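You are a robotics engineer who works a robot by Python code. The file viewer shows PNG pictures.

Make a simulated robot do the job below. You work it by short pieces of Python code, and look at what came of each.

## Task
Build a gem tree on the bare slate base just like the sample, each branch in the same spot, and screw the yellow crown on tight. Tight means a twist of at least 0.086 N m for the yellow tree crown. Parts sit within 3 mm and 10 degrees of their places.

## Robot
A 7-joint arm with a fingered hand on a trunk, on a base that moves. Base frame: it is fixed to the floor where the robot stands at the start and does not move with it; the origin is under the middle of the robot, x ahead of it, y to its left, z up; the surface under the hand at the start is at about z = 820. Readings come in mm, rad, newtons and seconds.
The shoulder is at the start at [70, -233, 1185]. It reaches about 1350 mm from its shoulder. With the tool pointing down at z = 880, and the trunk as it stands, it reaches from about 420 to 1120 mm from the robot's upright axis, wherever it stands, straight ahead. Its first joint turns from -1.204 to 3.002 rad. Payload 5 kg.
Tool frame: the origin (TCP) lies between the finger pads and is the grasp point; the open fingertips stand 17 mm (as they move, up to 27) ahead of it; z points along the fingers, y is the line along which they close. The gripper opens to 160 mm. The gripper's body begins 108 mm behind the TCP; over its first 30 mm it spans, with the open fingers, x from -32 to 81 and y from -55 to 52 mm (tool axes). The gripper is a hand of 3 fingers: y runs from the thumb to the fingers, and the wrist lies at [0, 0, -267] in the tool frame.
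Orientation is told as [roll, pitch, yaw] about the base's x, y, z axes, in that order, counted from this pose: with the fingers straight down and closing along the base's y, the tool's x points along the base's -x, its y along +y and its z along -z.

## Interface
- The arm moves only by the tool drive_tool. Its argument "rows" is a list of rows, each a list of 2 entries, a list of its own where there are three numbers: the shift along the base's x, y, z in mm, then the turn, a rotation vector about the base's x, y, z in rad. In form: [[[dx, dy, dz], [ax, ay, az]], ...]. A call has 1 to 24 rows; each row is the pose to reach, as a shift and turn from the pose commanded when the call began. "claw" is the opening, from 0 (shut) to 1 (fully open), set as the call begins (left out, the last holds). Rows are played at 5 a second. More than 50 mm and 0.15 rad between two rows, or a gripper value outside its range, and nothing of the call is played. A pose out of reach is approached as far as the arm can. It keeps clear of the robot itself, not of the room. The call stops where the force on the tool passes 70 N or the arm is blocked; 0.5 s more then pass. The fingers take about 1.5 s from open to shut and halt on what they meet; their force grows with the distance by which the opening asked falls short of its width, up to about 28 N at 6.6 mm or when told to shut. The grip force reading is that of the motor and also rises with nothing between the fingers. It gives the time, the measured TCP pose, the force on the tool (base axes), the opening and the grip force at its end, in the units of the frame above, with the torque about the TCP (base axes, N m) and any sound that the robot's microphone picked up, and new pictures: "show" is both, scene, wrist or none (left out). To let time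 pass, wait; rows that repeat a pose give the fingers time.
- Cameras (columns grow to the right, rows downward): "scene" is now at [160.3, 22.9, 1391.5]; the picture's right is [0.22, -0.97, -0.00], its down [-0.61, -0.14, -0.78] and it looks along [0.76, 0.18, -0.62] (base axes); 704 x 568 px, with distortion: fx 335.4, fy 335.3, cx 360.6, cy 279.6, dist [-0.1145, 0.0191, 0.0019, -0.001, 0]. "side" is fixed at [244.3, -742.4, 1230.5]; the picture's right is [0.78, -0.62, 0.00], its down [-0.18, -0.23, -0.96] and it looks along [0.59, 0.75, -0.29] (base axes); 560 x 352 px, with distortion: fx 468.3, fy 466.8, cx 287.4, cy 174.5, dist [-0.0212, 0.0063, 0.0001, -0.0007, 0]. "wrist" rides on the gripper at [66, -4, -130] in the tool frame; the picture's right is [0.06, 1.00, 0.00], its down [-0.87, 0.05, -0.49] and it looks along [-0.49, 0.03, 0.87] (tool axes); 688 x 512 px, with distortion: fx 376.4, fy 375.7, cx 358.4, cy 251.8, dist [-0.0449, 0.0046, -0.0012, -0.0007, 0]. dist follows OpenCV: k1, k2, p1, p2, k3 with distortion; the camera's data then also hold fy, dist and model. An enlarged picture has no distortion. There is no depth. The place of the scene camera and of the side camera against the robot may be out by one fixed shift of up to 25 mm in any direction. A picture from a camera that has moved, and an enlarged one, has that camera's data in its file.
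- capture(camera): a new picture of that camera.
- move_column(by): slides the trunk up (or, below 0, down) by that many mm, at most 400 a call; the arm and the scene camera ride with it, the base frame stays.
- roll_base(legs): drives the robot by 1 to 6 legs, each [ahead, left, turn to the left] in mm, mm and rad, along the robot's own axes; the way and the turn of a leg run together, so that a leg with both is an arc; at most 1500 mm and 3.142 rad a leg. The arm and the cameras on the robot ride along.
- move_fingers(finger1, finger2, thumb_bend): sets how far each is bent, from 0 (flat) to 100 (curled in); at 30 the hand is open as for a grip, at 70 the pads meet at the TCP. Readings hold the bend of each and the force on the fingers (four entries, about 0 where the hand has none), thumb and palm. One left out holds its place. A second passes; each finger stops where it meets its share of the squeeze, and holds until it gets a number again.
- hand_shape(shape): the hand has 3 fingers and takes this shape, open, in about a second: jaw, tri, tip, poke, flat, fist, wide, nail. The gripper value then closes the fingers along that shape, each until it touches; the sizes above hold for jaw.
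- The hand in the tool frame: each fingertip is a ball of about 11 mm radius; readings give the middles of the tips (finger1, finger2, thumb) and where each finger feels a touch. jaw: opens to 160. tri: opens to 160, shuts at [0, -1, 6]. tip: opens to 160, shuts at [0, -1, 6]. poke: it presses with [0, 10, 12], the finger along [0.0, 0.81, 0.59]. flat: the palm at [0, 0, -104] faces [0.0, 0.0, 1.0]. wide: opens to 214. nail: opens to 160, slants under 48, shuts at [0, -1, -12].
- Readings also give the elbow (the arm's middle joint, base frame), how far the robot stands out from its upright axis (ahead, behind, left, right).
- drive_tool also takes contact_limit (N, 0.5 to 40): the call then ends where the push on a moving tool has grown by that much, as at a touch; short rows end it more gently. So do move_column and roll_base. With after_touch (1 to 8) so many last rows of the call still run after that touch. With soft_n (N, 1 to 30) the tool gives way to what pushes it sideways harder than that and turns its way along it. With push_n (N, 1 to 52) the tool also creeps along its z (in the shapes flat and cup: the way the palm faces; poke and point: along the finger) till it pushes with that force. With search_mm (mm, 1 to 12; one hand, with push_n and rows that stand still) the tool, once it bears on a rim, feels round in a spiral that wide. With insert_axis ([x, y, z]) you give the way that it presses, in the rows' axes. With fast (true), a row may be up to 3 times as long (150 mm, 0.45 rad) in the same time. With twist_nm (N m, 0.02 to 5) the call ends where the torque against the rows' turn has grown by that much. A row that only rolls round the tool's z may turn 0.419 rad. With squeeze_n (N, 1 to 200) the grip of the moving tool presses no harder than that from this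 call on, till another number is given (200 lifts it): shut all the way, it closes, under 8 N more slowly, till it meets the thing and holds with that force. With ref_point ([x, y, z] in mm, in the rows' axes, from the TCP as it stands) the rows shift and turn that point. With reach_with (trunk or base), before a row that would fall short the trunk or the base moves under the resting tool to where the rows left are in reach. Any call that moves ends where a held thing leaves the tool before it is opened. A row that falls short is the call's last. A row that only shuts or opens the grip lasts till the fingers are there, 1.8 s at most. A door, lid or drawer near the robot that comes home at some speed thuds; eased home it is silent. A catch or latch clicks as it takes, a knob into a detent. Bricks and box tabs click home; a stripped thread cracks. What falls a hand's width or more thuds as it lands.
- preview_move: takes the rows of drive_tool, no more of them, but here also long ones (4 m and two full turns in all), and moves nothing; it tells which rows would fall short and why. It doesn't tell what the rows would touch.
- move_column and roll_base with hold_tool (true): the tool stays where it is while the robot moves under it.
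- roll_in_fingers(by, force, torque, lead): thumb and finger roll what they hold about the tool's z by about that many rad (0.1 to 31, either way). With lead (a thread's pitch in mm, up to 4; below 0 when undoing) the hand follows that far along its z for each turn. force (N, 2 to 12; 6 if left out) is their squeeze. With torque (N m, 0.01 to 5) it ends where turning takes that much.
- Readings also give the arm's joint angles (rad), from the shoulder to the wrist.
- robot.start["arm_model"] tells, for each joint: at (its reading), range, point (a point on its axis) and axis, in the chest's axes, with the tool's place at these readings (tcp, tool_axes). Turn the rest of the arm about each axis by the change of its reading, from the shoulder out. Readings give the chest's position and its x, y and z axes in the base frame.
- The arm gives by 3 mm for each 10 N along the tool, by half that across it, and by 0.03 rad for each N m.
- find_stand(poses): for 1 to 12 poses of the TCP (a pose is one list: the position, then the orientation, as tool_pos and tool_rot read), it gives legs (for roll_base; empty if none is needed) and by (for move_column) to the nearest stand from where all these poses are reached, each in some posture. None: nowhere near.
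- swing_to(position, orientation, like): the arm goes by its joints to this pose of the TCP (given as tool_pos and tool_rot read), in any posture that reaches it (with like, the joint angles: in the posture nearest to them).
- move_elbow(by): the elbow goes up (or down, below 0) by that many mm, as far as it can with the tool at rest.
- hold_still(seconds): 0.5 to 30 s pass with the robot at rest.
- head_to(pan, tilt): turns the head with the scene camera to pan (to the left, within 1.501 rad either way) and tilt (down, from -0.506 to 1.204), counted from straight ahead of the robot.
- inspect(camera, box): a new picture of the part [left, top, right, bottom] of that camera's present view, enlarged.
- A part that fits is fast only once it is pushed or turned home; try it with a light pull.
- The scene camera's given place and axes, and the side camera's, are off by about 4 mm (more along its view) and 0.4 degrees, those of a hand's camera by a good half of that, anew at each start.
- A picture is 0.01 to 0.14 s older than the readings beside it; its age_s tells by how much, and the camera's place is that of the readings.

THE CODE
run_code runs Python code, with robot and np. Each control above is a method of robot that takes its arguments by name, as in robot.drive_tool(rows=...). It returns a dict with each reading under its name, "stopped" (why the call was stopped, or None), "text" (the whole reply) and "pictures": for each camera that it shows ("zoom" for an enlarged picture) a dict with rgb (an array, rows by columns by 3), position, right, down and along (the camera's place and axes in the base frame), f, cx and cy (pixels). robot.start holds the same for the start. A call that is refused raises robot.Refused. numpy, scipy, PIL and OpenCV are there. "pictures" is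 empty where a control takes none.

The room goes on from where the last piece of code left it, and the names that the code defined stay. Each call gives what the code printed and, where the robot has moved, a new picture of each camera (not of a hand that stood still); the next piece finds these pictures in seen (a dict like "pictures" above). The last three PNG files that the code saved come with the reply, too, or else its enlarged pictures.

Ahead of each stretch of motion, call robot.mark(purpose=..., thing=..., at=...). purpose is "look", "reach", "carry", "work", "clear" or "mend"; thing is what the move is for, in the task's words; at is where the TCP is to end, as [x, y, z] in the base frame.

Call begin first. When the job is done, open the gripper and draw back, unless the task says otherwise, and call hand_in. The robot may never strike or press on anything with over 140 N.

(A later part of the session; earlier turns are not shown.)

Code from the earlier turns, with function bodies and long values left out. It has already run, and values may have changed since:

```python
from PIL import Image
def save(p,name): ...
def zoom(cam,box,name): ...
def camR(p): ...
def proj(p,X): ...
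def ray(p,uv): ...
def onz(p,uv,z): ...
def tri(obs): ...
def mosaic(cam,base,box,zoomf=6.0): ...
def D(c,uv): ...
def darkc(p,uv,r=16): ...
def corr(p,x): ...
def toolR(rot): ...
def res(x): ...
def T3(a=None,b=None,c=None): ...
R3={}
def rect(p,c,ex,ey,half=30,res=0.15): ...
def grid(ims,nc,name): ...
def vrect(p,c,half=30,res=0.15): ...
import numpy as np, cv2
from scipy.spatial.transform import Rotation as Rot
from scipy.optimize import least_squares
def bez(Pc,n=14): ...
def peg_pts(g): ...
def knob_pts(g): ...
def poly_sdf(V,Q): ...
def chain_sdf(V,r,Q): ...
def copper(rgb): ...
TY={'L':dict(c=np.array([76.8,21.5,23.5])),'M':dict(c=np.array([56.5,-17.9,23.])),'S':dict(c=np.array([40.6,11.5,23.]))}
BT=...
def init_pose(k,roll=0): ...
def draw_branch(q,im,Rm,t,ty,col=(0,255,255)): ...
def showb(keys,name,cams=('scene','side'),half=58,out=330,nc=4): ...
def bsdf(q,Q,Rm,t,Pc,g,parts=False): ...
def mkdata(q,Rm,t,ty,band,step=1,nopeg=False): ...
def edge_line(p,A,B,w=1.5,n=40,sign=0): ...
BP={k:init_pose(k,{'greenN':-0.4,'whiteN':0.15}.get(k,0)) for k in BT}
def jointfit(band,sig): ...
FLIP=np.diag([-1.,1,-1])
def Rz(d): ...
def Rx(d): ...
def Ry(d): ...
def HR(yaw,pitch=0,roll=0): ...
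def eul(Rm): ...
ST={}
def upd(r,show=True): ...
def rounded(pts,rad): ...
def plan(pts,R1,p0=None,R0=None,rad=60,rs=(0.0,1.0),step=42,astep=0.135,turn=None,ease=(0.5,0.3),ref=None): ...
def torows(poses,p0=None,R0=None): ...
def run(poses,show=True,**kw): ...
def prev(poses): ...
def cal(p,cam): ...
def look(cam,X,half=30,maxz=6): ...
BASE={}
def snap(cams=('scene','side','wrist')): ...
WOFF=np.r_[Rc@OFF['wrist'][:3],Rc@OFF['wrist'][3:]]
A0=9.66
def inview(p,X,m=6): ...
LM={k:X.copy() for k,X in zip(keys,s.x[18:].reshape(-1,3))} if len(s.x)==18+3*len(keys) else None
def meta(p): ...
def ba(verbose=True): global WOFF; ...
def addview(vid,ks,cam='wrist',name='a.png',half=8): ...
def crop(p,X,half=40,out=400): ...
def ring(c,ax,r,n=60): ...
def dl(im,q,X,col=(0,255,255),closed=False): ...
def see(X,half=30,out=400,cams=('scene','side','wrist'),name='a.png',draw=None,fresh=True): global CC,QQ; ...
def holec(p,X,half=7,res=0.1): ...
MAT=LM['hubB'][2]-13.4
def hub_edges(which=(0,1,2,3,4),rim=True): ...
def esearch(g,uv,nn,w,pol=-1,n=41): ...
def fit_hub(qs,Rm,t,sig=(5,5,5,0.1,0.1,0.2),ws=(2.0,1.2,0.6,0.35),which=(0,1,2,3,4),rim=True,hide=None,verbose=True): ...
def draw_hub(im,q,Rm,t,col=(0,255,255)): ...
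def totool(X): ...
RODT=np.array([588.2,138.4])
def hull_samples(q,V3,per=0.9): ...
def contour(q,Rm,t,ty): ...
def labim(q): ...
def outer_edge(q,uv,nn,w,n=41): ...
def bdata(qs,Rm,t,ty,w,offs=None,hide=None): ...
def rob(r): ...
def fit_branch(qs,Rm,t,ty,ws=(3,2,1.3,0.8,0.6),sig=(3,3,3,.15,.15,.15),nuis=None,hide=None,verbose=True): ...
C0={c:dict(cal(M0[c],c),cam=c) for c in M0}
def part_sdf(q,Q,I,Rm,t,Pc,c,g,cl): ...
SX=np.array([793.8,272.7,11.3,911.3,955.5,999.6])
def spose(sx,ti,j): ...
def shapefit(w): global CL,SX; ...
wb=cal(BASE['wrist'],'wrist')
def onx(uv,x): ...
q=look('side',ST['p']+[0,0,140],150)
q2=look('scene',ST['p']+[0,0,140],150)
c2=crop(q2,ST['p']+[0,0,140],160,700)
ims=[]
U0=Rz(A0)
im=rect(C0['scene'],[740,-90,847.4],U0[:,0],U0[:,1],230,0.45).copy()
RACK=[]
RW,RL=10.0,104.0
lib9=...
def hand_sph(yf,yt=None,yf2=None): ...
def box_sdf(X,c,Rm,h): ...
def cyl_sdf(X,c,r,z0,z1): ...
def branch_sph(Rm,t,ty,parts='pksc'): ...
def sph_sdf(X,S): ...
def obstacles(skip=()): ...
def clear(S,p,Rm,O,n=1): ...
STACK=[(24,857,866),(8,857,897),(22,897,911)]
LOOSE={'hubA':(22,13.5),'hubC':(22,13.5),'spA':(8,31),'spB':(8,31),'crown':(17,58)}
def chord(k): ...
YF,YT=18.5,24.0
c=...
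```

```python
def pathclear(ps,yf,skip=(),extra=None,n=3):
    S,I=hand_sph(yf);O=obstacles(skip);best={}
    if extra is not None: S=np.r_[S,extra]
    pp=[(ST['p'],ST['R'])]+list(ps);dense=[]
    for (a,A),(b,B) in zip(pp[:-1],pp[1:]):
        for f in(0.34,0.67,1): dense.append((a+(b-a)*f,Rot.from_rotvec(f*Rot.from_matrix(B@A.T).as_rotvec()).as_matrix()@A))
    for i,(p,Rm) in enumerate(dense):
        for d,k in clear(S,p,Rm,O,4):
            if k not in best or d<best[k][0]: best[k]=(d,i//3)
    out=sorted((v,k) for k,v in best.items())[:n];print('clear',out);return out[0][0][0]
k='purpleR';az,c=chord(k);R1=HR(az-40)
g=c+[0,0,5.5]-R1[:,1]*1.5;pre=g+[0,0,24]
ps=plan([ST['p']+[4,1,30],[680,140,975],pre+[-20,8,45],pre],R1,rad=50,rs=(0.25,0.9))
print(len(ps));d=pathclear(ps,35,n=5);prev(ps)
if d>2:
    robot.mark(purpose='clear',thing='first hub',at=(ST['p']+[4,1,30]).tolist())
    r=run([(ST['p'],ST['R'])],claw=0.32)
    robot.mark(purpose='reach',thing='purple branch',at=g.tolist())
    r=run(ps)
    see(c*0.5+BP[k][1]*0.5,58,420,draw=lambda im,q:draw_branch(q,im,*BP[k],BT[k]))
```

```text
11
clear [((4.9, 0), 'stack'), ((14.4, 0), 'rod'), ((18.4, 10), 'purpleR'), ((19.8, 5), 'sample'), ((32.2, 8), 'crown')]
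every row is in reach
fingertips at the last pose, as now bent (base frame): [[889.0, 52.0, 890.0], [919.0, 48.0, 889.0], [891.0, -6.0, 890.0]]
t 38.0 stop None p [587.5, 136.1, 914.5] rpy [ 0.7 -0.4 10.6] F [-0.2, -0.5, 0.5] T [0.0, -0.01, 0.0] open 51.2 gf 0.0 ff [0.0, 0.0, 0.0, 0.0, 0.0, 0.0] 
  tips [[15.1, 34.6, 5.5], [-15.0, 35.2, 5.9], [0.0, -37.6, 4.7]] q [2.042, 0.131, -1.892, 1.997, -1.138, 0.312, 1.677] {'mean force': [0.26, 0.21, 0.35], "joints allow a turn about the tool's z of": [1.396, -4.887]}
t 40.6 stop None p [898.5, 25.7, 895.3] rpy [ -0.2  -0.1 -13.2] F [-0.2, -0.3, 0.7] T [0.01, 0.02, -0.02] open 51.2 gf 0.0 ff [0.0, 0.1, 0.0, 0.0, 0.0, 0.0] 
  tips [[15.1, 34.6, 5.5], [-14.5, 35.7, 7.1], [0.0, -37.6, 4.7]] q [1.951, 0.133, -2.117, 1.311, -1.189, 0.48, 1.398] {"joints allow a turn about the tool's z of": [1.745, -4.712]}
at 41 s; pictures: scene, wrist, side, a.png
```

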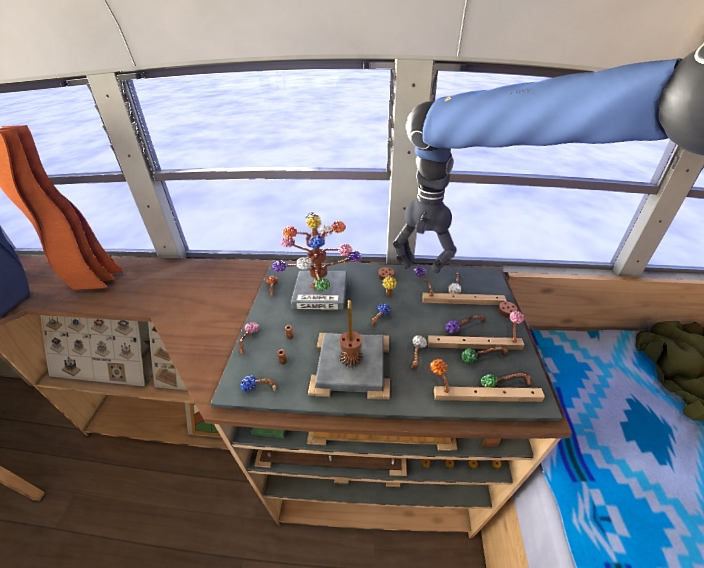

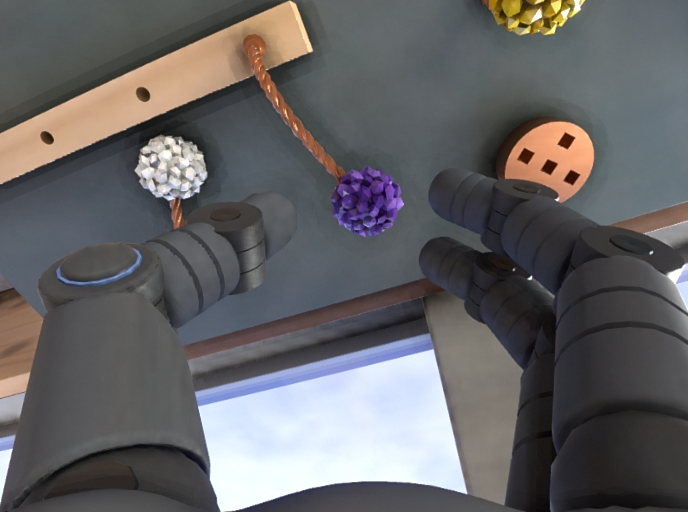

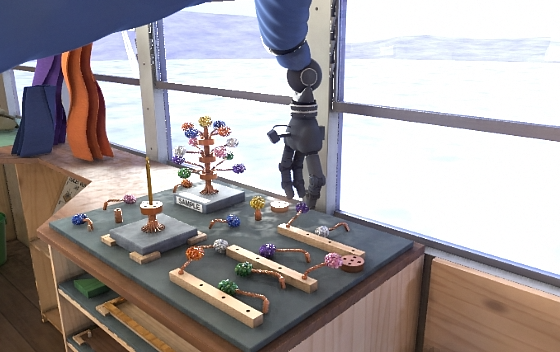

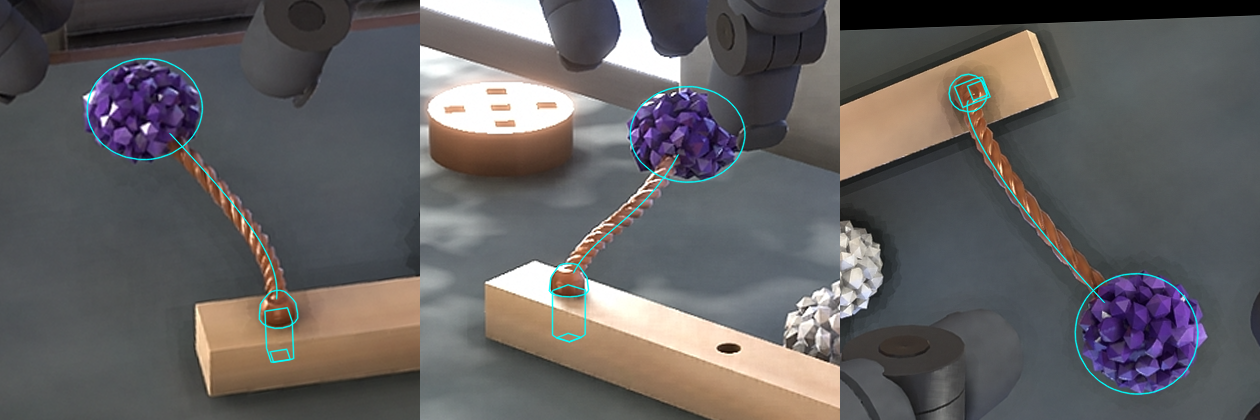

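```python
addview('w7',['r3h2','r3h3','hubA'],name=None);e=ba(False);print(WOFF)
def fitnow(k,cams=('scene','side','wrist'),half=62,skip=None,ws=(3,2,1.3,0.8,0.6),pose=None,name='a.png',out=420,hide=None,sig=(3,3,3,.15,.15,.15),fresh=True):
    global QS,OFFS
    Rm,t=BP[k] if pose is None else pose;X=t+Rm@TY[BT[k]]['c']*0.5
    if fresh: snap(cams)
    QS=[look(c,X,half*0.85) for c in cams]
    if skip:
        for q in QS:
            sk=skip.get(q['cam'],skip.get('all'))
            if sk: q['skip']=sk
    Rm,t,OFFS=fit_branch(QS,Rm,t,BT[k],ws=ws,nuis=[0.8 if c=='wrist' else 0.15 if c=='scene' else 0 for c in cams],hide=hide or handhide,sig=sig)
    ims=[]
    for q,o in zip(QS,OFFS):
        c=crop(q,t+Rm@TY[BT[k]]['c']*0.52,half*0.85,out);im=c['rgb'].copy();draw_branch(c,im,Rm,t+o,BT[k]);ims.append(im)
    if name: grid(ims,len(ims),name)
    return Rm,t
def handhide(q,X):
    ft=np.array(ST['fingertips']);S,I=hand_sph(ft[0,1],-ft[2,1],ft[1,1]);Cw=S[:,:3]@ST['R'].T+ST['p'];o=np.array(q['position'])
    keep=np.linalg.norm(Cw-o,axis=1)>S[:,3]+12;Cw=Cw[keep];r=S[keep,3]+1.0
    d=X-o;Ld=np.linalg.norm(d,axis=1);d=d/Ld[:,None];s=((Cw-o)@d.T).T.clip(0,None);s=np.minimum(s,Ld[:,None]+4)
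    return (np.linalg.norm(o+d[:,None]*s[...,None]-Cw,axis=2)<r).any(1)
BP[k]=fitnow(k,skip={'all':[0]},fresh=False)
c=BP[k][0]@TY['L']['c']+BP[k][1];ct=totool(c+OFFS[2]);print('cluster',c,'in tool',ct)
qs=[look(c_,np.r_[RODT,911],25) for c_ in('scene','side')]
hid=lambda q,X:np.linalg.norm(np.cross(np.r_[RODT,0]-X*[1,1,0],(q['position']-X)*[1,1,0]/np.linalg.norm((q['position']-X)[:,:2],axis=1)[:,None]),axis=1)<4.8
HUBP=fit_hub(qs,Rz(A0),np.r_[RODT,911],which=(1,2,3,4),hide=hid)
g=ST['p']+ST['R']@(ct-[0,1.5,5.3])
robot.mark(purpose='reach',thing='purple branch',at=g.tolist())
r=run(plan([g],ST['R'],step=12,ease=(0,0.3)),claw=0.22)
r=run([(ST['p'],ST['R'])]*4,claw=0.0,squeeze_n=14)
BP[k]=fitnow(k,skip={'all':[0]})
```

```text
r3h2 [0.24 0.86] 31.3; r3h3 [0.27 1.  ] 31.3; hubA [0.49 1.13] 41.4; 
[-1.677  0.538 -1.619 -0.004 -0.     0.002]
 t [827.56  -9.92 847.87] ypr [ 9.6  2.9 -4.1] sd [0.17 0.16 0.15] [0.71 0.38 0.18] offs [[0.01, -0.03, 0.01], [0.12, 0.35, -0.54]] inl [[0, 19, 71, 67], [0, 19, 64, 50], [0, 23, 66, 67]]
cluster [898.581  26.318 864.273] in tool [ 0.087  1.079 31.567]
hub [588.5  138.18 911.01] rpy [ 0.2  -0.01  9.19] inl 256 / 258 med 0.28
t 41.8 stop None p [898.2, 24.6, 869.1] rpy [ -0.1  -0.1 -13.7] F [-1.1, -0.2, -0.3] T [0.02, 0.03, 0.05] open 33.3 gf 0.1 ff [0.0, 0.1, 0.1, 0.1, 0.0, 0.0] 
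  tips [[14.9, 28.0, 7.3], [-14.8, 28.7, 6.4], [-0.2, -29.9, 4.9]] q [1.92, 0.134, -2.115, 1.311, -1.175, 0.45, 1.412] {"joints allow a turn about the tool's z of": [1.745, -4.712]}
t 43.3 stop None p [898.0, 24.6, 868.9] rpy [  0.   -0.1 -13.7] F [-1.3, 1.0, 0.8] T [0.06, 0.0, -0.05] open 21.3 gf 14.2 ff [6.3, 5.3, 0.1, 0.0, 13.0, 0.0] 
  tips [[14.8, 21.2, 5.9], [-15.2, 22.4, 6.5], [0.2, -21.4, 5.4]] q [1.92, 0.136, -2.115, 1.312, -1.175, 0.45, 1.414] {'mean force': [-0.54, -0.15, 0.07], 'touch': [[11.7, 13.5, 3.4], [-8.9, 16.3, 4.8], [-1.9, -12.9, 2.6]], "joints allow a turn about the tool's z of": [1.745, -4.712]}
 t [827.45  -9.93 848.  ] ypr [10.4  2.8 -3.8] sd [0.17 0.16 0.16] [0.75 0.42 0.21] offs [[-0.02, -0.0, -0.02], [-0.46, 0.39, -0.19]] inl [[0, 19, 69, 43], [0, 18, 64, 22], [0, 20, 65, 37]]
at 43 s; pictures: scene, wrist, side, a.png
```

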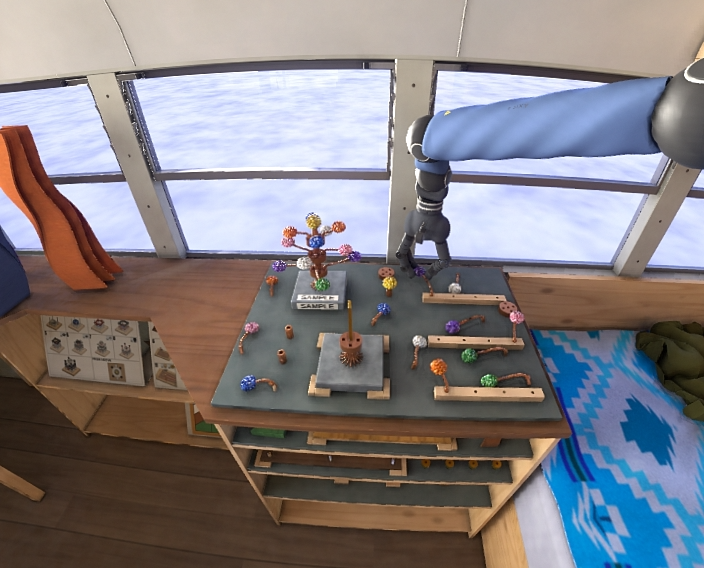

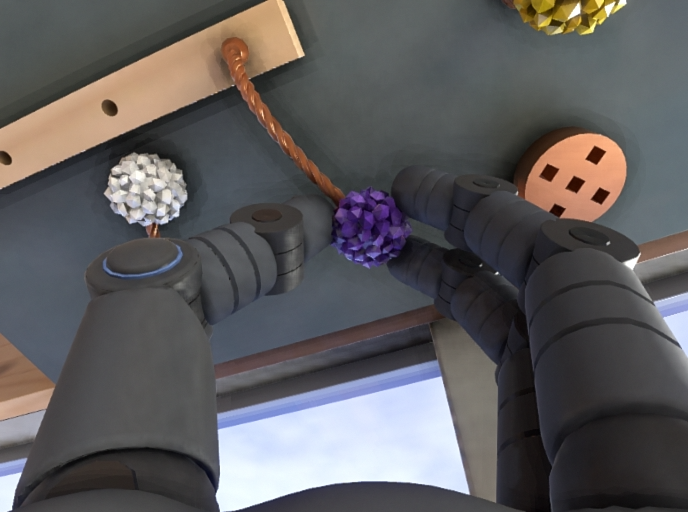

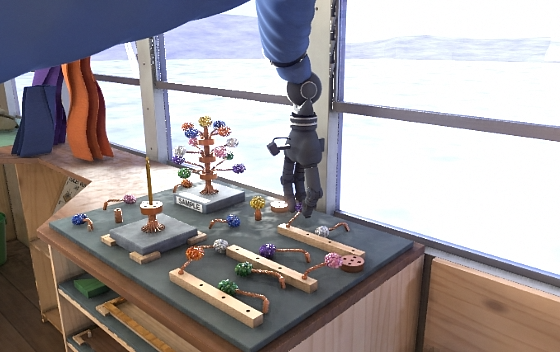

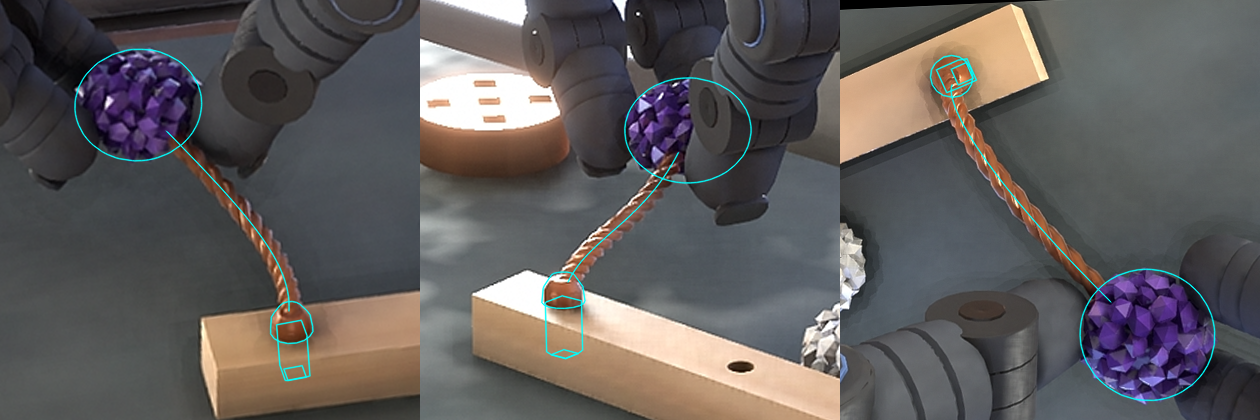

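```python
def bmove(k,Rn,tn):
    """tool pose that takes the held branch from BP[k] to (Rn,tn)"""
    Rm,t=BP[k];dR=Rn@Rm.T;return tn+dR@(ST['p']-t),dR@ST['R']
def inhand(k):
    Rm,t=BP[k];return ST['R'].T@Rm,ST['R'].T@(t-ST['p'])
def fromhand(h): return ST['R']@h[0],ST['R']@h[1]+ST['p']
def ypr(Rm): return Rot.from_matrix(Rm).as_euler('ZYX',degrees=True)
H=inhand(k);print(ypr(FLIP@H[0]),H[1])
Rn=Rz(10.0)@Ry(0.5)@Rx(-1.0);t=BP[k][1]
robot.mark(purpose='carry',thing='purple branch',at=[548,222,938])
ps=[bmove(k,Rn,t+[0,0,z]) for z in(1,4,9,15,24,36)]
r=run(ps,contact_limit=4)
BP[k]=fitnow(k,pose=fromhand(H));H2=inhand(k);print(ypr(FLIP@H2[0]),H2[1])
```

```text
[24.094  2.916 -3.769] [ 60.416 -50.251  20.782]
t 45.4 stop None p [897.3, 21.8, 908.2] rpy [  3.6  -1.2 -14. ] F [-0.4, -0.2, 0.3] T [-0.02, 0.01, -0.02] open 20.7 gf 14.1 ff [6.9, 5.9, 0.0, 0.0, 12.0, 0.0] 
  tips [[14.8, 21.2, 5.9], [-15.2, 22.4, 6.5], [0.2, -21.4, 5.4]] q [1.957, 0.192, -2.077, 1.372, -1.152, 0.436, 1.435] {'touch': [[10.3, 14.3, 4.7], [-9.9, 16.4, 4.9], [-2.5, -12.8, 2.3]], "joints allow a turn about the tool's z of": [1.571, -4.712]}
 t [827.75 -12.23 884.73] ypr [11.3  1.1 -1. ] sd [0.12 0.15 0.1 ] [0.23 0.18 0.16] offs [[0.11, -0.0, 0.15], [-0.77, 0.25, -0.25]] inl [[32, 25, 69, 41], [42, 20, 57, 20], [28, 19, 67, 37]]
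[25.191  3.702 -3.714] [ 59.698 -51.164  19.086]
at 45 s; pictures: scene, wrist, side, a.png
```

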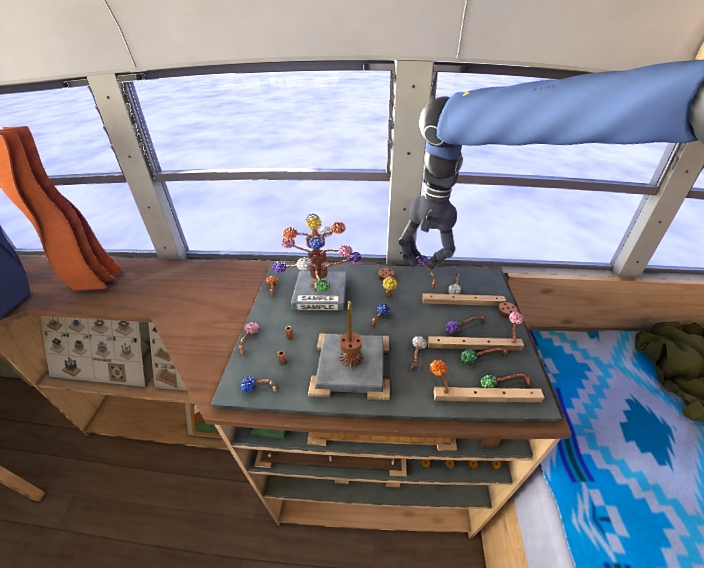

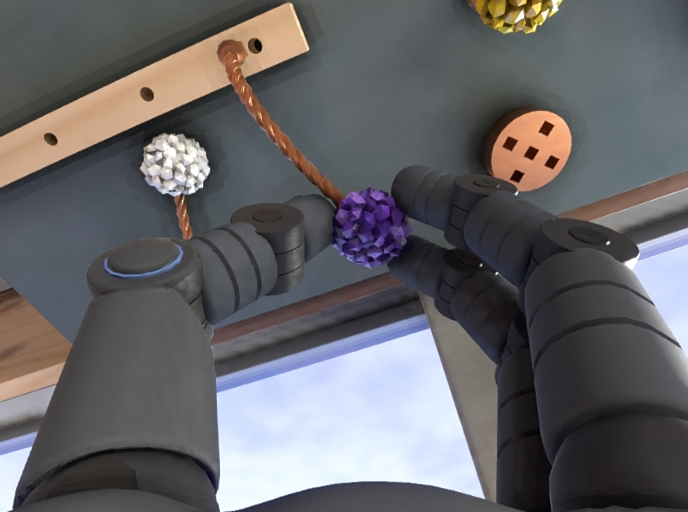

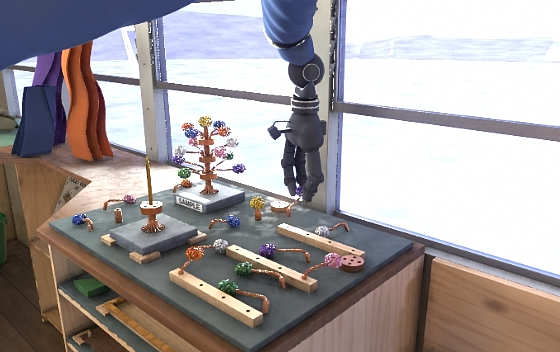

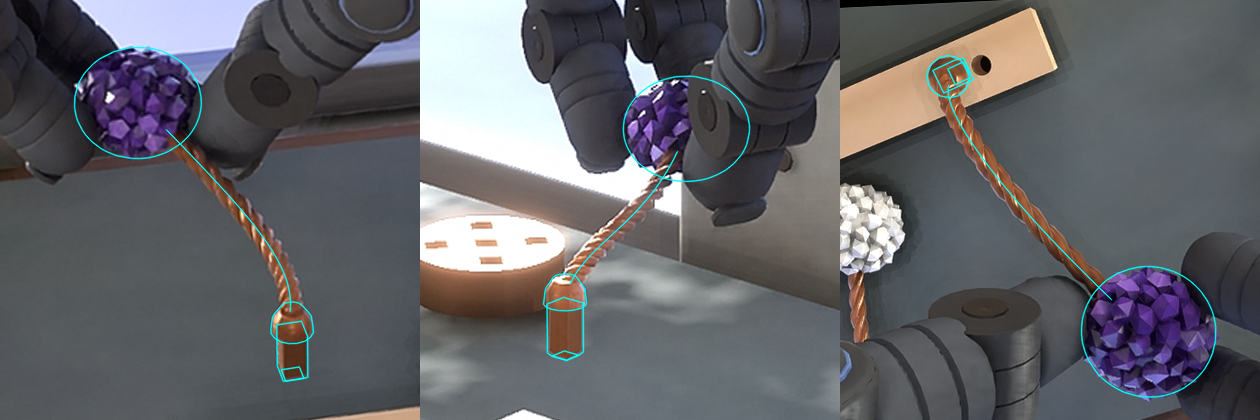

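```python
def slot(j,hub=None,dz=0):
    Rh,th=HUBP if hub is None else hub;Rm=Rh@Rz(90*j);return Rm,th+Rm@[14.,0,dz]
for j,turns in ((3,(-92,268)),(1,(88,))):
    p1,R1=bmove(k,*slot(j,dz=16));print(j,p1,np.degrees(eul(R1)))
    for tn in turns:
        r=robot.preview_move(rows=[[((p1-ST['p'])*f+[0,0,60*np.sin(np.pi*f)]).tolist(),[0,0,float(np.radians(tn*f))]] for f in np.linspace(0.125,1,8)]);print(tn,r['text'][:500])
```

```text
3 [621.671  53.841 951.955] [   4.865   -1.577 -106.198]
-92 would fall short: row 7, 8 (row 7: joint 5, 7 at its end (1 is at the shoulder); short by 35.0 mm and 0.192 rad; another posture of the arm reaches the last pose; with reach_with the robot looks for a place from which the rows are in reach)
fingertips at the last pose, as now bent (base frame): [[646.0, 62.0, 947.0], [639.0, 33.0, 948.0], [602.0, 60.0, 946.0]]
268 every row is in reach
fingertips at the last pose, as now bent (base frame): [[646.0, 62.0, 947.0], [639.0, 33.0, 948.0], [602.0, 60.0, 946.0]]
1 [555.349 222.226 952.555] [ 5.01  -1.946 73.798]
88 every row is in reach
fingertips at the last pose, as now bent (base frame): [[531.0, 214.0, 948.0], [538.0, 243.0, 949.0], [575.0, 217.0, 947.0]]
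at 45 s; pictures: scene, wrist, side
```

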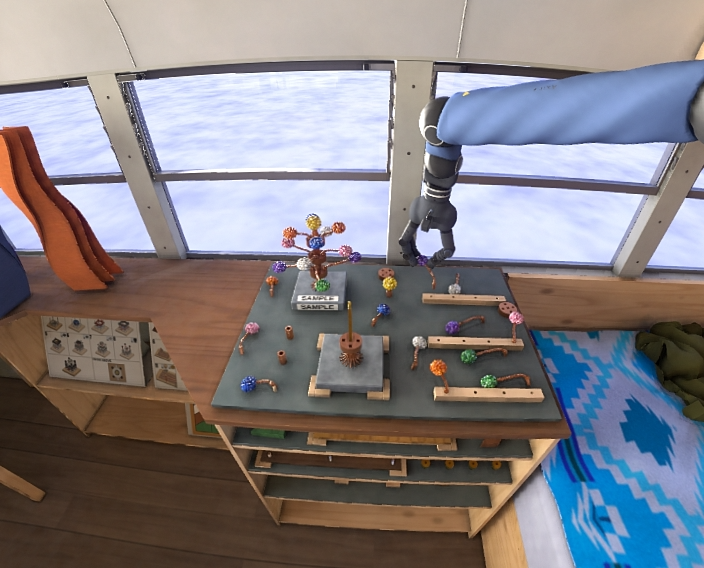

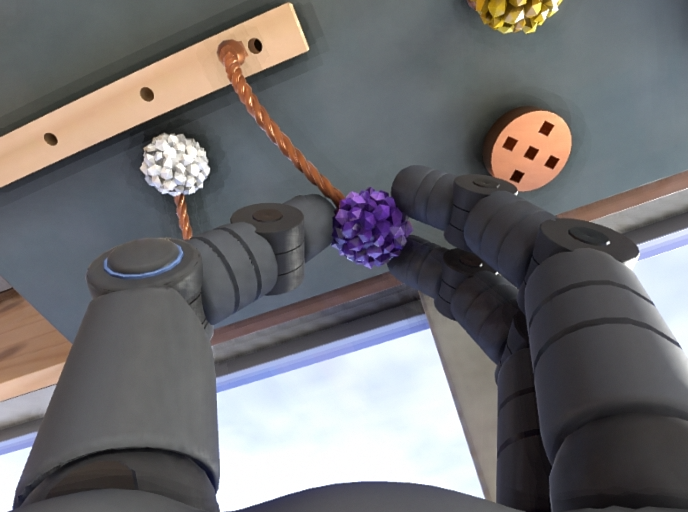

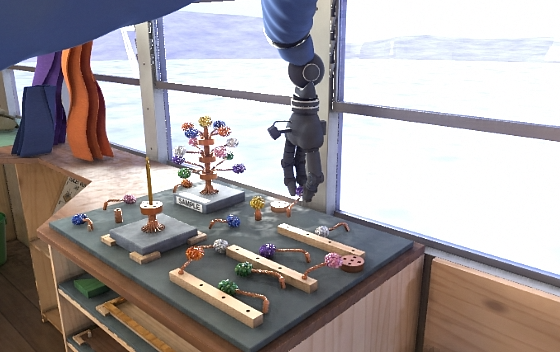

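```python
HUBP=(Rz(9.19),np.array([588.5,138.2,911.0]))
def heldsph(H,ty):
    S=branch_sph(H[0],H[1],ty);return S
def carry(k,j,vias,turn=None,dz=16.5,rs=(0.1,0.72),rad=60,go=True,minclear=2,H=None,step=42):
    H=inhand(k) if H is None else H;Rn,tn=slot(j,dz=dz);R1=Rn@H[0].T
    ps=plan(list(vias)+[tn+Rn@[5,0,20],tn],R1,ref=H[1],turn=turn,rs=rs,rad=rad,ease=(0.4,0.2),step=step)
    print(len(ps),np.degrees(eul(R1)).round(1),ps[-1][0].round(1));d=pathclear(ps,ST['fingertips'][0][1],skip=(k,),extra=heldsph(H,BT[k]),n=5)
    r=robot.preview_move(rows=torows(ps[::-1][::int(np.ceil(len(ps)/24))][::-1]));ok=r['text'].startswith('every');print(r['text'][:250] if not ok else 'reach ok')
    if go and ok and d>minclear:
        robot.mark(purpose='carry',thing=NAME(k),at=(ps[-1][0]-[0,0,dz]).round(1).tolist())
        run(ps);BP[k]=fromhand(H);return True
    return False
def NAME(k): return k[:-1]+' branch'
H=inhand(k)
if carry(k,1,[[790,15,1000],[630,125,1052],[580,180,1050]],turn=88):
    BP[k]=fitnow(k,name='b.png')
    see(slot(1)[1]+[0,0,6],22,440,fresh=False,draw=lambda im,q:(draw_branch(q,im,BP[k][0],BP[k][1]+OFFS[('scene','side','wrist').index(q['cam'])],BT[k]),draw_hub(im,q,*HUBP,col=(255,255,0))))
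    print(ypr(FLIP@inhand(k)[0]),inhand(k)[1])
```

```text
18 [ 4.9 -1.8 73.8] [555.3 222.4 952.7]
clear [((2.9, 17), 'stack'), ((4.7, 17), 'rod'), ((29.0, 0), 'rack3'), ((50.9, 5), 'sample'), ((52.1, 0), 'wall')]
reach ok
t 49.5 stop None p [554.4, 222.5, 952.8] rpy [ 4.9 -1.7 73.9] F [-0.1, -0.1, 0.1] T [0.0, 0.0, -0.02] open 20.3 gf 14.5 ff [6.9, 6.1, 0.1, 0.0, 11.4, 0.0] 
  tips [[14.8, 21.2, 5.9], [-15.2, 22.4, 6.5], [0.2, -21.4, 5.4]] q [2.157, 0.002, -1.922, 1.915, -0.96, 0.487, 0.672] {'touch': [[10.7, 14.6, 3.2], [-10.2, 16.1, 4.9], [-1.8, -11.6, 1.8]], "joints allow a turn about the tool's z of": [2.443, -3.84]}
 t [585.31 154.2  928.8 ] ypr [100.1   0.7   0.7] sd [0.09 0.18 0.14] [0.25 0.34 0.22] offs [[0.13, 0.06, 0.12], [0.32, -1.5, 0.09]] inl [[21, 23, 68, 19], [17, 12, 55, 36], [17, 22, 65, 39]]
[26.007  4.389 -3.003] [ 57.709 -50.417  18.018]
at 50 s; pictures: scene, wrist, side, b.png, a.png
```

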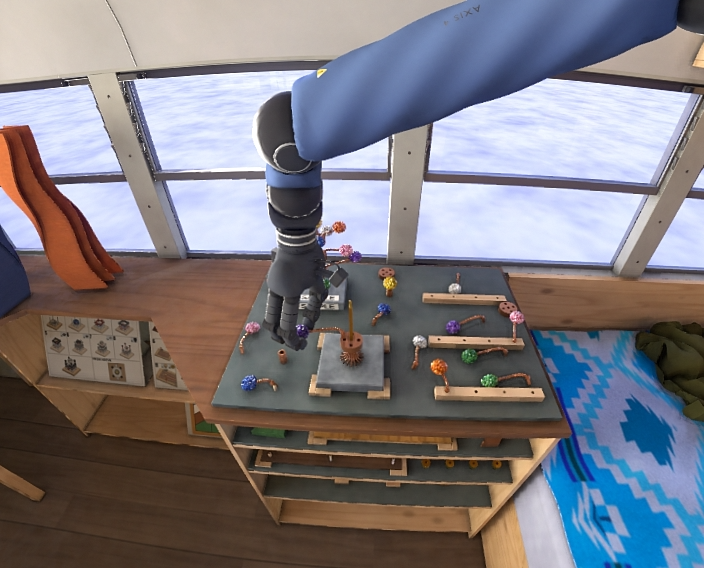

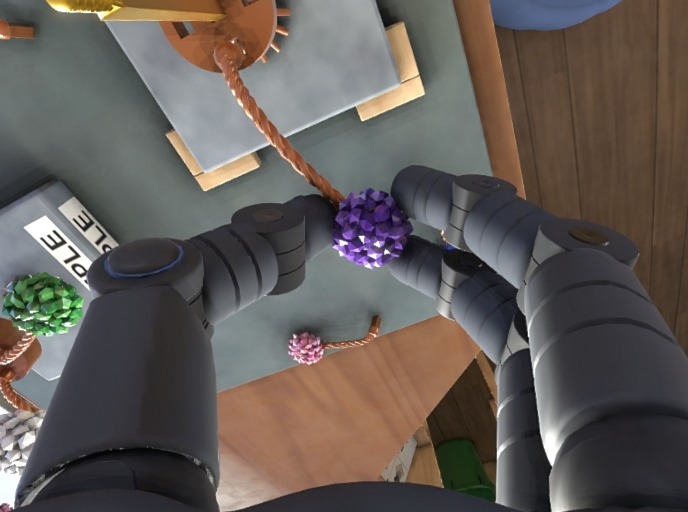

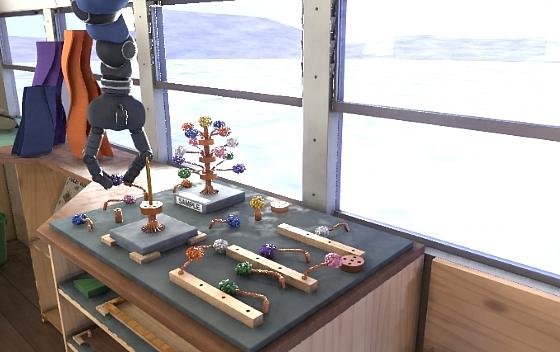

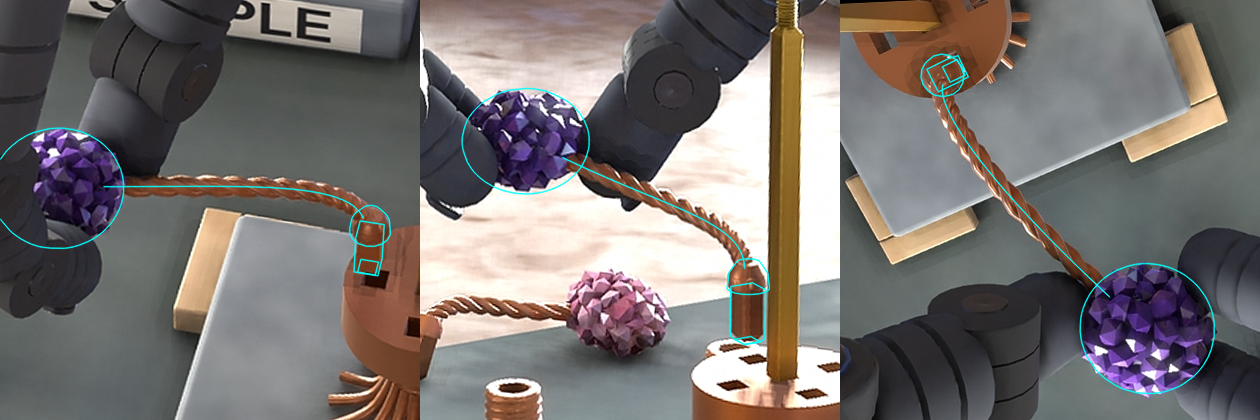

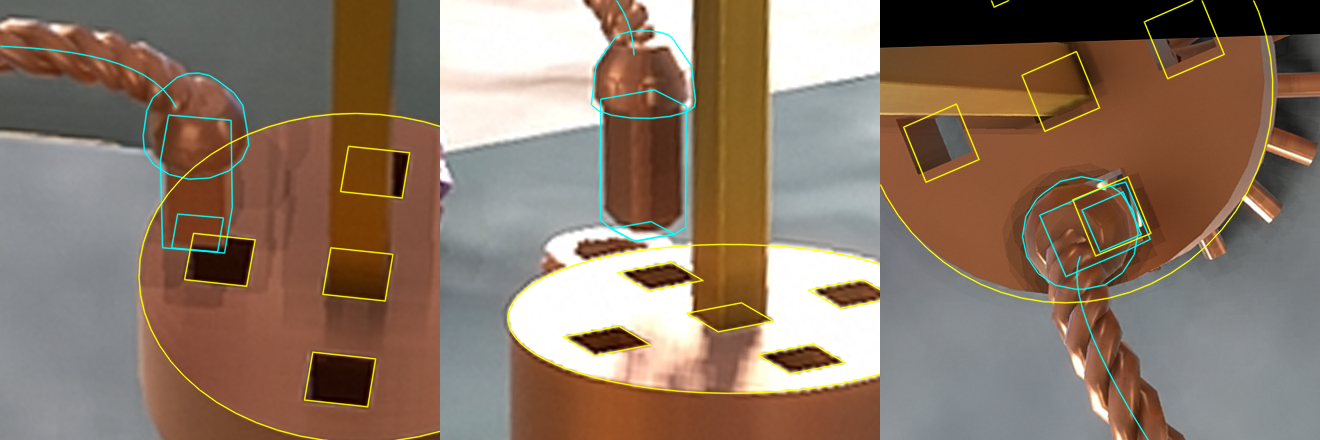

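```python
lib10=r'''
def segdist(o,X,A,B):
    """distance between the sight lines o->X and the segment A-B"""
    P=A+(B-A)*np.linspace(0,1,max(2,int(np.linalg.norm(B-A)/2)))[:,None];return sphhide(o,X,np.c_[P,np.zeros(len(P))],True)
def sphhide(o,X,S,dist=False):
    d=X-o;Ld=np.linalg.norm(d,axis=1);d=d/Ld[:,None];s=np.minimum(((S[:,:3]-o)@d.T).T.clip(0,None),Ld[:,None])
    e=(np.linalg.norm(o+d[:,None]*s[...,None]-S[:,:3],axis=2)-S[:,3]).min(1);return e if dist else e<0
PLACED=[]
def scenehide(q,X,k=None,own=False):
    o=np.array(q['position']);h=handhide(q,X);zt=HUBP[1][2]
    if zt<1008: h|=segdist(o,X,np.r_[RODT,zt+1],np.r_[RODT,1010])<4.6
    for b in PLACED+([k] if own else []):
        if b==k and not own: continue
        S=branch_sph(*BP[b],BT[b],'ksc' if b in PLACED else 'pksc');S[:,3]+=1.0;h|=sphhide(o,X,S)
    return h
def reg_hub(qs,k=None,ws=(2.0,1.2,0.6,0.35)):
    """hub turn and tilt, and a shift for each camera"""
    P,N,I=hub_edges((1,2,3,4),True);R0,t0=HUBP;n=len(qs);x=np.zeros(3+3*n)
    gs=[cv2.GaussianBlur(q['rgb'][...,0].astype(np.float32),(0,0),1.0) for q in qs]
    vd=[(t0-q['position'])/np.linalg.norm(t0-q['position']) for q in qs]
    po=lambda x:(Rot.from_rotvec(x[:3]).as_matrix()@R0,x[3:].reshape(-1,3))
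    for w in ws:
        Rm,of=po(x);dat=[]
        for j,(q,g) in enumerate(zip(qs,gs)):
            wj=w*1.5 if q['cam']=='wrist' else min(w,0.9)
            X=P@Rm.T+t0+of[j];uv=proj(q,X);T=np.cross([0,0,1],N)@Rm.T;tv=proj(q,X+0.1*T)-uv;nv=proj(q,X+0.1*N@Rm.T)-uv
            nn=np.c_[-tv[:,1],tv[:,0]];nn/=np.linalg.norm(nn,axis=1)[:,None];sc=(nn*nv).sum(1)/0.1;nn*=np.sign(sc)[:,None];sc=np.abs(sc)
            d,m=esearch(g,uv,nn,np.maximum(wj*sc,2.2));d2,m2=esearch(labim(q),uv,nn,np.maximum(wj*sc,2.2),0);d=np.where(I==9,d2,d);m=np.where(I==9,m2*2,m);H,W=g.shape
            ok=(m>1.0)&(uv[:,0]>4)&(uv[:,0]<W-4)&(uv[:,1]>4)&(uv[:,1]<H-4)&~scenehide(q,X-of[j],k,k is not None)
            dat.append((q,P[ok],uv[ok]+nn[ok]*d[ok,None],nn[ok],q['f']/np.linalg.norm(t0-q['position']),np.where(I[ok]==9,1.6,1.0)))
        def raw(x):
            Rm,of=po(x);return [((proj(q,p@Rm.T+t0+of[j])-u)*nn).sum(1)/sc/sg if len(p) else np.zeros(0) for j,(q,p,u,nn,sc,sg) in enumerate(dat)]
        def res(x):
            Rm,of=po(x);r=[rob(a/(0.08+max(0,w-0.35)*0.3))*0.6 for a in raw(x)]+[x[:3]/[0.02,0.02,0.06]]
            for j,q in enumerate(qs): r.append(of[j]/(1.2 if q['cam']=='wrist' else 0.4));r.append([of[j]@vd[j]/(0.8 if q['cam']=='wrist' else 0.05)])
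            return np.concatenate(r)
        x=least_squares(res,x,x_scale=[.03]*3+[1]*(3*n)).x
    Rm,of=po(x);print('hub ypr',ypr(Rm).round(1),'offs',of.round(2).tolist(),'inl',[(int((abs(a)<0.16).sum()),len(a)) for a in raw(x)])
    return Rm,of
def shifted(q,o):
    q=dict(q);q['position']=np.array(q['position'])-o;return q
def align(k,j,cams=('scene','side','wrist'),name='a.png',ws=(2.5,1.5,0.9,0.6),half=17,wide=False,skip=None,sig=(3,3,3,.06,.06,.06),fresh=True):
    global HUBP,AQ
    if fresh: snap(cams)
    Rm,t=BP[k];ty=BT[k];hc=[c for c in cams]
    qh=[look(c,HUBP[1]*0.7+slot(j)[1]*0.3+[0,0,3],26) for c in cams];qb=[look(c,t+Rm@TY[ty]['c']*0.5,54) for c in cams]
    Rh,of=reg_hub(qh,k);HUBP=(Rh,HUBP[1])
    qh=[shifted(q,o) for q,o in zip(qh,of)];qb=[shifted(q,o) for q,o in zip(qb,of)]
    if 'wrist' in cams and fresh is not None: pass
    for q,b in zip(qh,qb): q['skip']=[2,3]+list((skip or {}).get(q['cam'],[]));b['skip']=[0,1]+list((skip or {}).get(q['cam'],[]))
    zt=HUBP[1][2]
    hid=lambda q,X:scenehide(q,X,k)|(X[:,2]<zt+0.3)
    if 'wrist' in cams and INH.get(k) is not None:
        w=qb[cams.index('wrist')];Rc=camR(w).T;Rm,t=Rc@INH[k][0],Rc@INH[k][1]+w['position']
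    Rm,t,_=fit_branch(qh+qb,Rm,t,ty,ws=ws,hide=hid,sig=sig);BP[k]=(Rm,t);AQ=(qh,qb)
    if 'wrist' in cams and k in INH:
        w=qb[cams.index('wrist')];Rc=camR(w).T;new=(Rc.T@Rm,Rc.T@(t-w['position']))
        if INH[k] is not None: print(' slip in hand: peg',(Rc@(new[1]-INH[k][1])@slot(j)[0]).round(2),'turn',np.degrees(Rot.from_matrix(Rc@new[0]@INH[k][0].T@Rc.T).as_rotvec()@slot(j)[0]).round(1))
        INH[k]=new
    Rs,ts=slot(j);tip=(t+Rm@[0,0,-13.2]-ts)@Rs;top=(t-ts)@Rs
    print(' TIP (out,left,up)',tip.round(2),'shoulder',top.round(2),'ypr',ypr(Rs.T@Rm).round(1))
    ims=[]
    for q in qh:
        c=crop(q,ts+[0,0,max(3,top[2]*0.45)],half,400);im=c['rgb'].copy();draw_branch(c,im,Rm,t,ty);draw_hub(im,c,*HUBP,col=(255,255,0));ims.append(im)
    if wide:
        for q in qb:
            c=crop(q,t+Rm@TY[ty]['c']*0.5,54,400);im=c['rgb'].copy();draw_branch(c,im,Rm,t,ty);ims.append(im)
    if name: grid(ims,len(cams),name)
    return tip
INH={}
def setinh(k):
    w=[q for q in QS if q['cam']=='wrist'][0];i=[q['cam'] for q in QS].index('wrist');Rc=camR(w).T;Rm,t=BP[k];INH[k]=(Rc.T@Rm,Rc.T@(t+OFFS[i]-w['position']))
'''
open('lib10.py','w').write(lib10);exec(lib10)
setinh(k)
tip=align(k,1,fresh=False,name='b.png')
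Rn,tn=slot(1,dz=13.2+1.3)
robot.mark(purpose='carry',thing=NAME(k),at=bmove(k,*slot(1))[0].round(1).tolist())
p1,R1=bmove(k,Rn,tn);print('move',p1-ST['p'],np.degrees(Rot.from_matrix(R1@ST['R'].T).as_rotvec()))
H=inhand(k);r=run([(ST['p']+(p1-ST['p'])*[1,1,0.5],R1),(p1,R1)]);BP[k]=fromhand(H)
tip=align(k,1)
```

```text
hub ypr [9.2 0.  0.1] offs [[-0.04, 0.12, -0.01], [0.12, -0.03, 0.03], [0.77, -1.03, -0.61]] inl [(139, 140), (163, 171), (58, 61)]
 t [584.97 153.86 929.48] ypr [99.6  0.8 -0.5] sd [0.06 0.05 0.09] [0.24 0.38 0.22] offs [] inl [[19, 22, 0, 0], [17, 10, 0, 0], [12, 19, 0, 0], [0, 0, 69, 21], [0, 0, 58, 39], [0, 0, 62, 37]]
 slip in hand: peg [ 0.11 -0.13 -0.02] turn [-1.2  0.1 -0.5]
 TIP (out,left,up) [1.85 0.87 5.24] shoulder [ 2.06  0.99 18.44] ypr [ 0.4  0.9 -0.5]
move [ 2.058 -2.005 -2.606] [ 0.827  0.666 -0.398]
t 50.2 stop None p [557.2, 220.2, 949.2] rpy [ 5.9 -2.4 73.3] F [-1.5, -0.4, 0.0] T [0.02, 0.0, -0.04] open 20.3 gf 14.0 ff [6.9, 6.4, 0.1, 0.0, 11.2, 0.0] 
  tips [[14.8, 21.2, 5.9], [-15.2, 22.4, 6.5], [0.2, -21.4, 5.4]] q [2.147, 0.016, -1.923, 1.913, -0.953, 0.487, 0.67] {'touch': [[11.7, 13.1, 2.7], [-10.1, 16.4, 3.9], [-2.4, -12.3, 2.2]], "joints allow a turn about the tool's z of": [2.443, -3.84]}
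hub ypr [9.3 0.  0.1] offs [[-0.12, 0.11, -0.08], [0.1, -0.03, 0.03], [2.05, -1.16, 0.08]] inl [(129, 133), (155, 158), (54, 57)]
 t [587.07 151.7  925.68] ypr [99.3 -0.6  0.1] sd [0.06 0.05 0.11] [0.24 0.4  0.23] offs [] inl [[22, 20, 0, 0], [11, 9, 0, 0], [10, 16, 0, 0], [0, 0, 68, 23], [0, 0, 56, 43], [0, 0, 61, 42]]
 slip in hand: peg [ 0.07 -0.15 -0.23] turn [ 0.  -0.6  0.1]
 TIP (out,left,up) [-0.3  -0.75  1.45] shoulder [-0.41 -0.76 14.65] ypr [ 0.  -0.5  0. ]
at 50 s; pictures: scene, wrist, side, b.png, a.png
```

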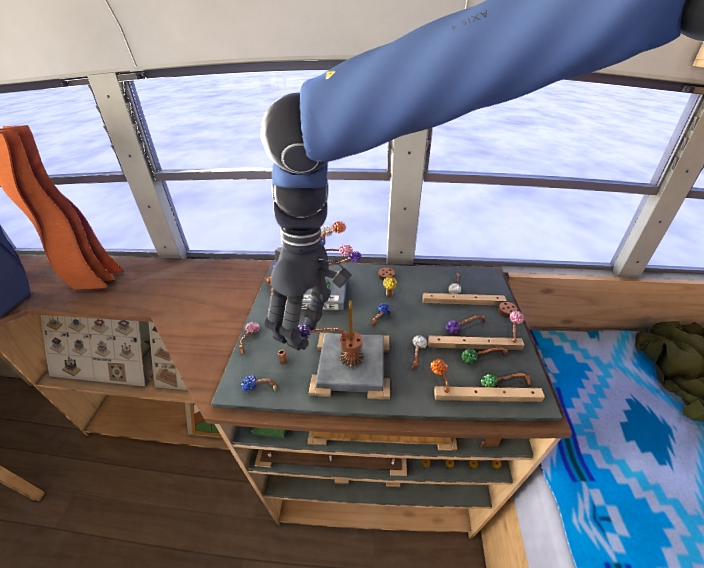

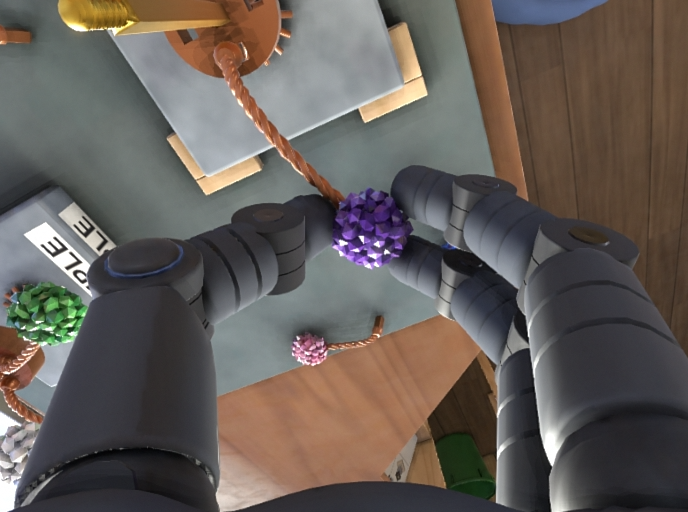

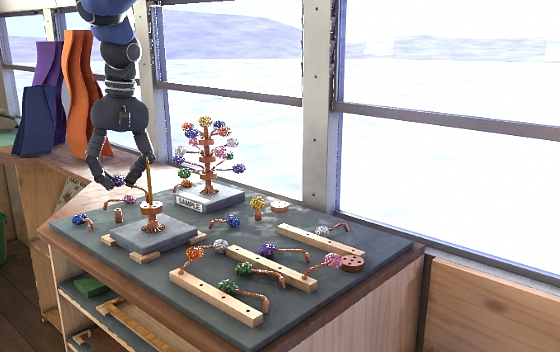

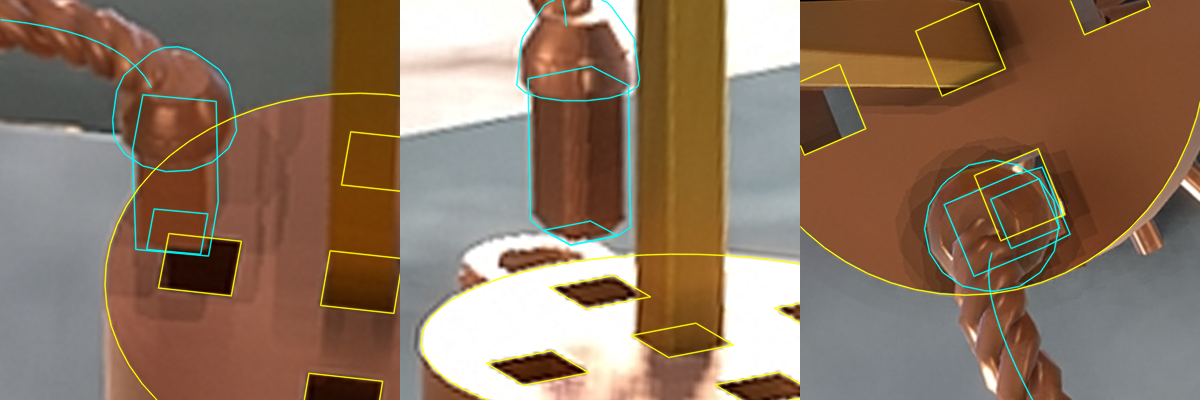

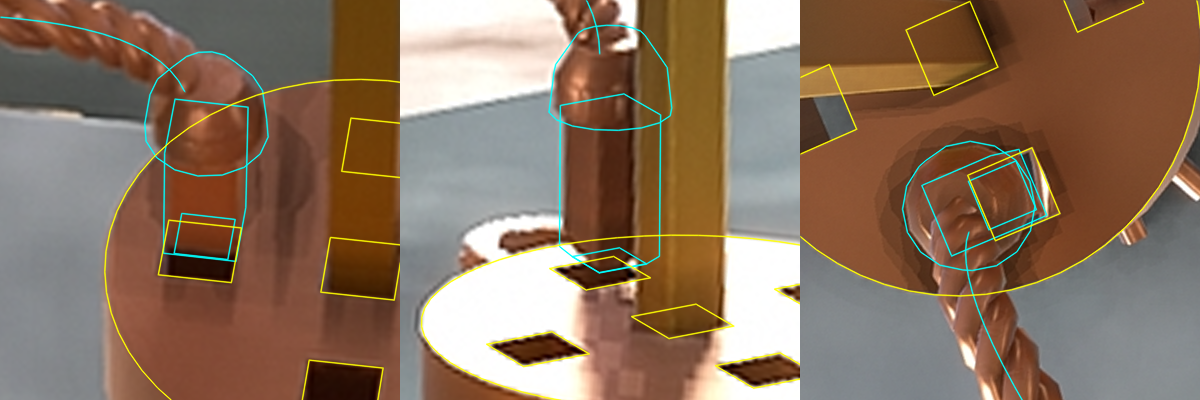

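```python
def enter(k,j,tip,depth=4.5,lim=2.5,gain=1.0):
    Rs,ts=slot(j);d=Rs@[-tip[0]*gain,-tip[1]*gain,0];H=inhand(k)
    zs=[min(0,-(tip[2]-1.2))*0.5]+([-(tip[2]-1.0)] if tip[2]>1.0 else [0])+list(-np.linspace(tip[2]+0.5,tip[2]+depth,max(2,int(depth/1.6)+1)))
    r=run([(ST['p']+d+[0,0,z],ST['R']) for z in zs],contact_limit=lim);BP[k]=fromhand(H);return r
robot.mark(purpose='work',thing=NAME(k),at=bmove(k,*slot(1))[0].round(1).tolist())
r=enter(k,1,tip)
tip=align(k,1)
```

```text
t 51.5 stop None p [557.5, 220.3, 945.5] rpy [ 5.9 -2.3 73.3] F [-0.1, 0.7, 0.2] T [0.02, -0.04, 0.01] open 20.4 gf 14.0 ff [7.0, 6.5, 0.1, 0.0, 11.5, 0.0] 
  tips [[14.9, 20.1, 5.9], [-14.8, 20.8, 6.1], [0.2, -21.4, 5.4]] q [2.14, 0.014, -1.927, 1.915, -0.953, 0.478, 0.672] {'touch': [[10.4, 13.9, 3.2], [-10.1, 16.2, 4.6], [-1.8, -12.8, 1.6]], "joints allow a turn about the tool's z of": [2.443, -3.84]}
hub ypr [9.2 0.  0.1] offs [[-0.05, 0.1, -0.02], [0.11, -0.03, 0.04], [1.4, -0.55, -0.36]] inl [(122, 126), (144, 151), (56, 60)]
 t [586.25 152.21 919.85] ypr [99.4 -0.5  0.8] sd [0.07 0.06 0.14] [0.33 0.71 0.3 ] offs [] inl [[9, 20, 0, 0], [7, 9, 0, 0], [3, 20, 0, 0], [0, 0, 68, 20], [0, 0, 60, 37], [0, 0, 65, 36]]
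 slip in hand: peg [-0.05 -0.14 -0.08] turn [0.6 0.1 0.2]
 TIP (out,left,up) [ 0.3   0.16 -4.38] shoulder [ 0.2  -0.03  8.82] ypr [ 0.2 -0.4  0.8]
at 52 s; pictures: scene, wrist, side, a.png
```

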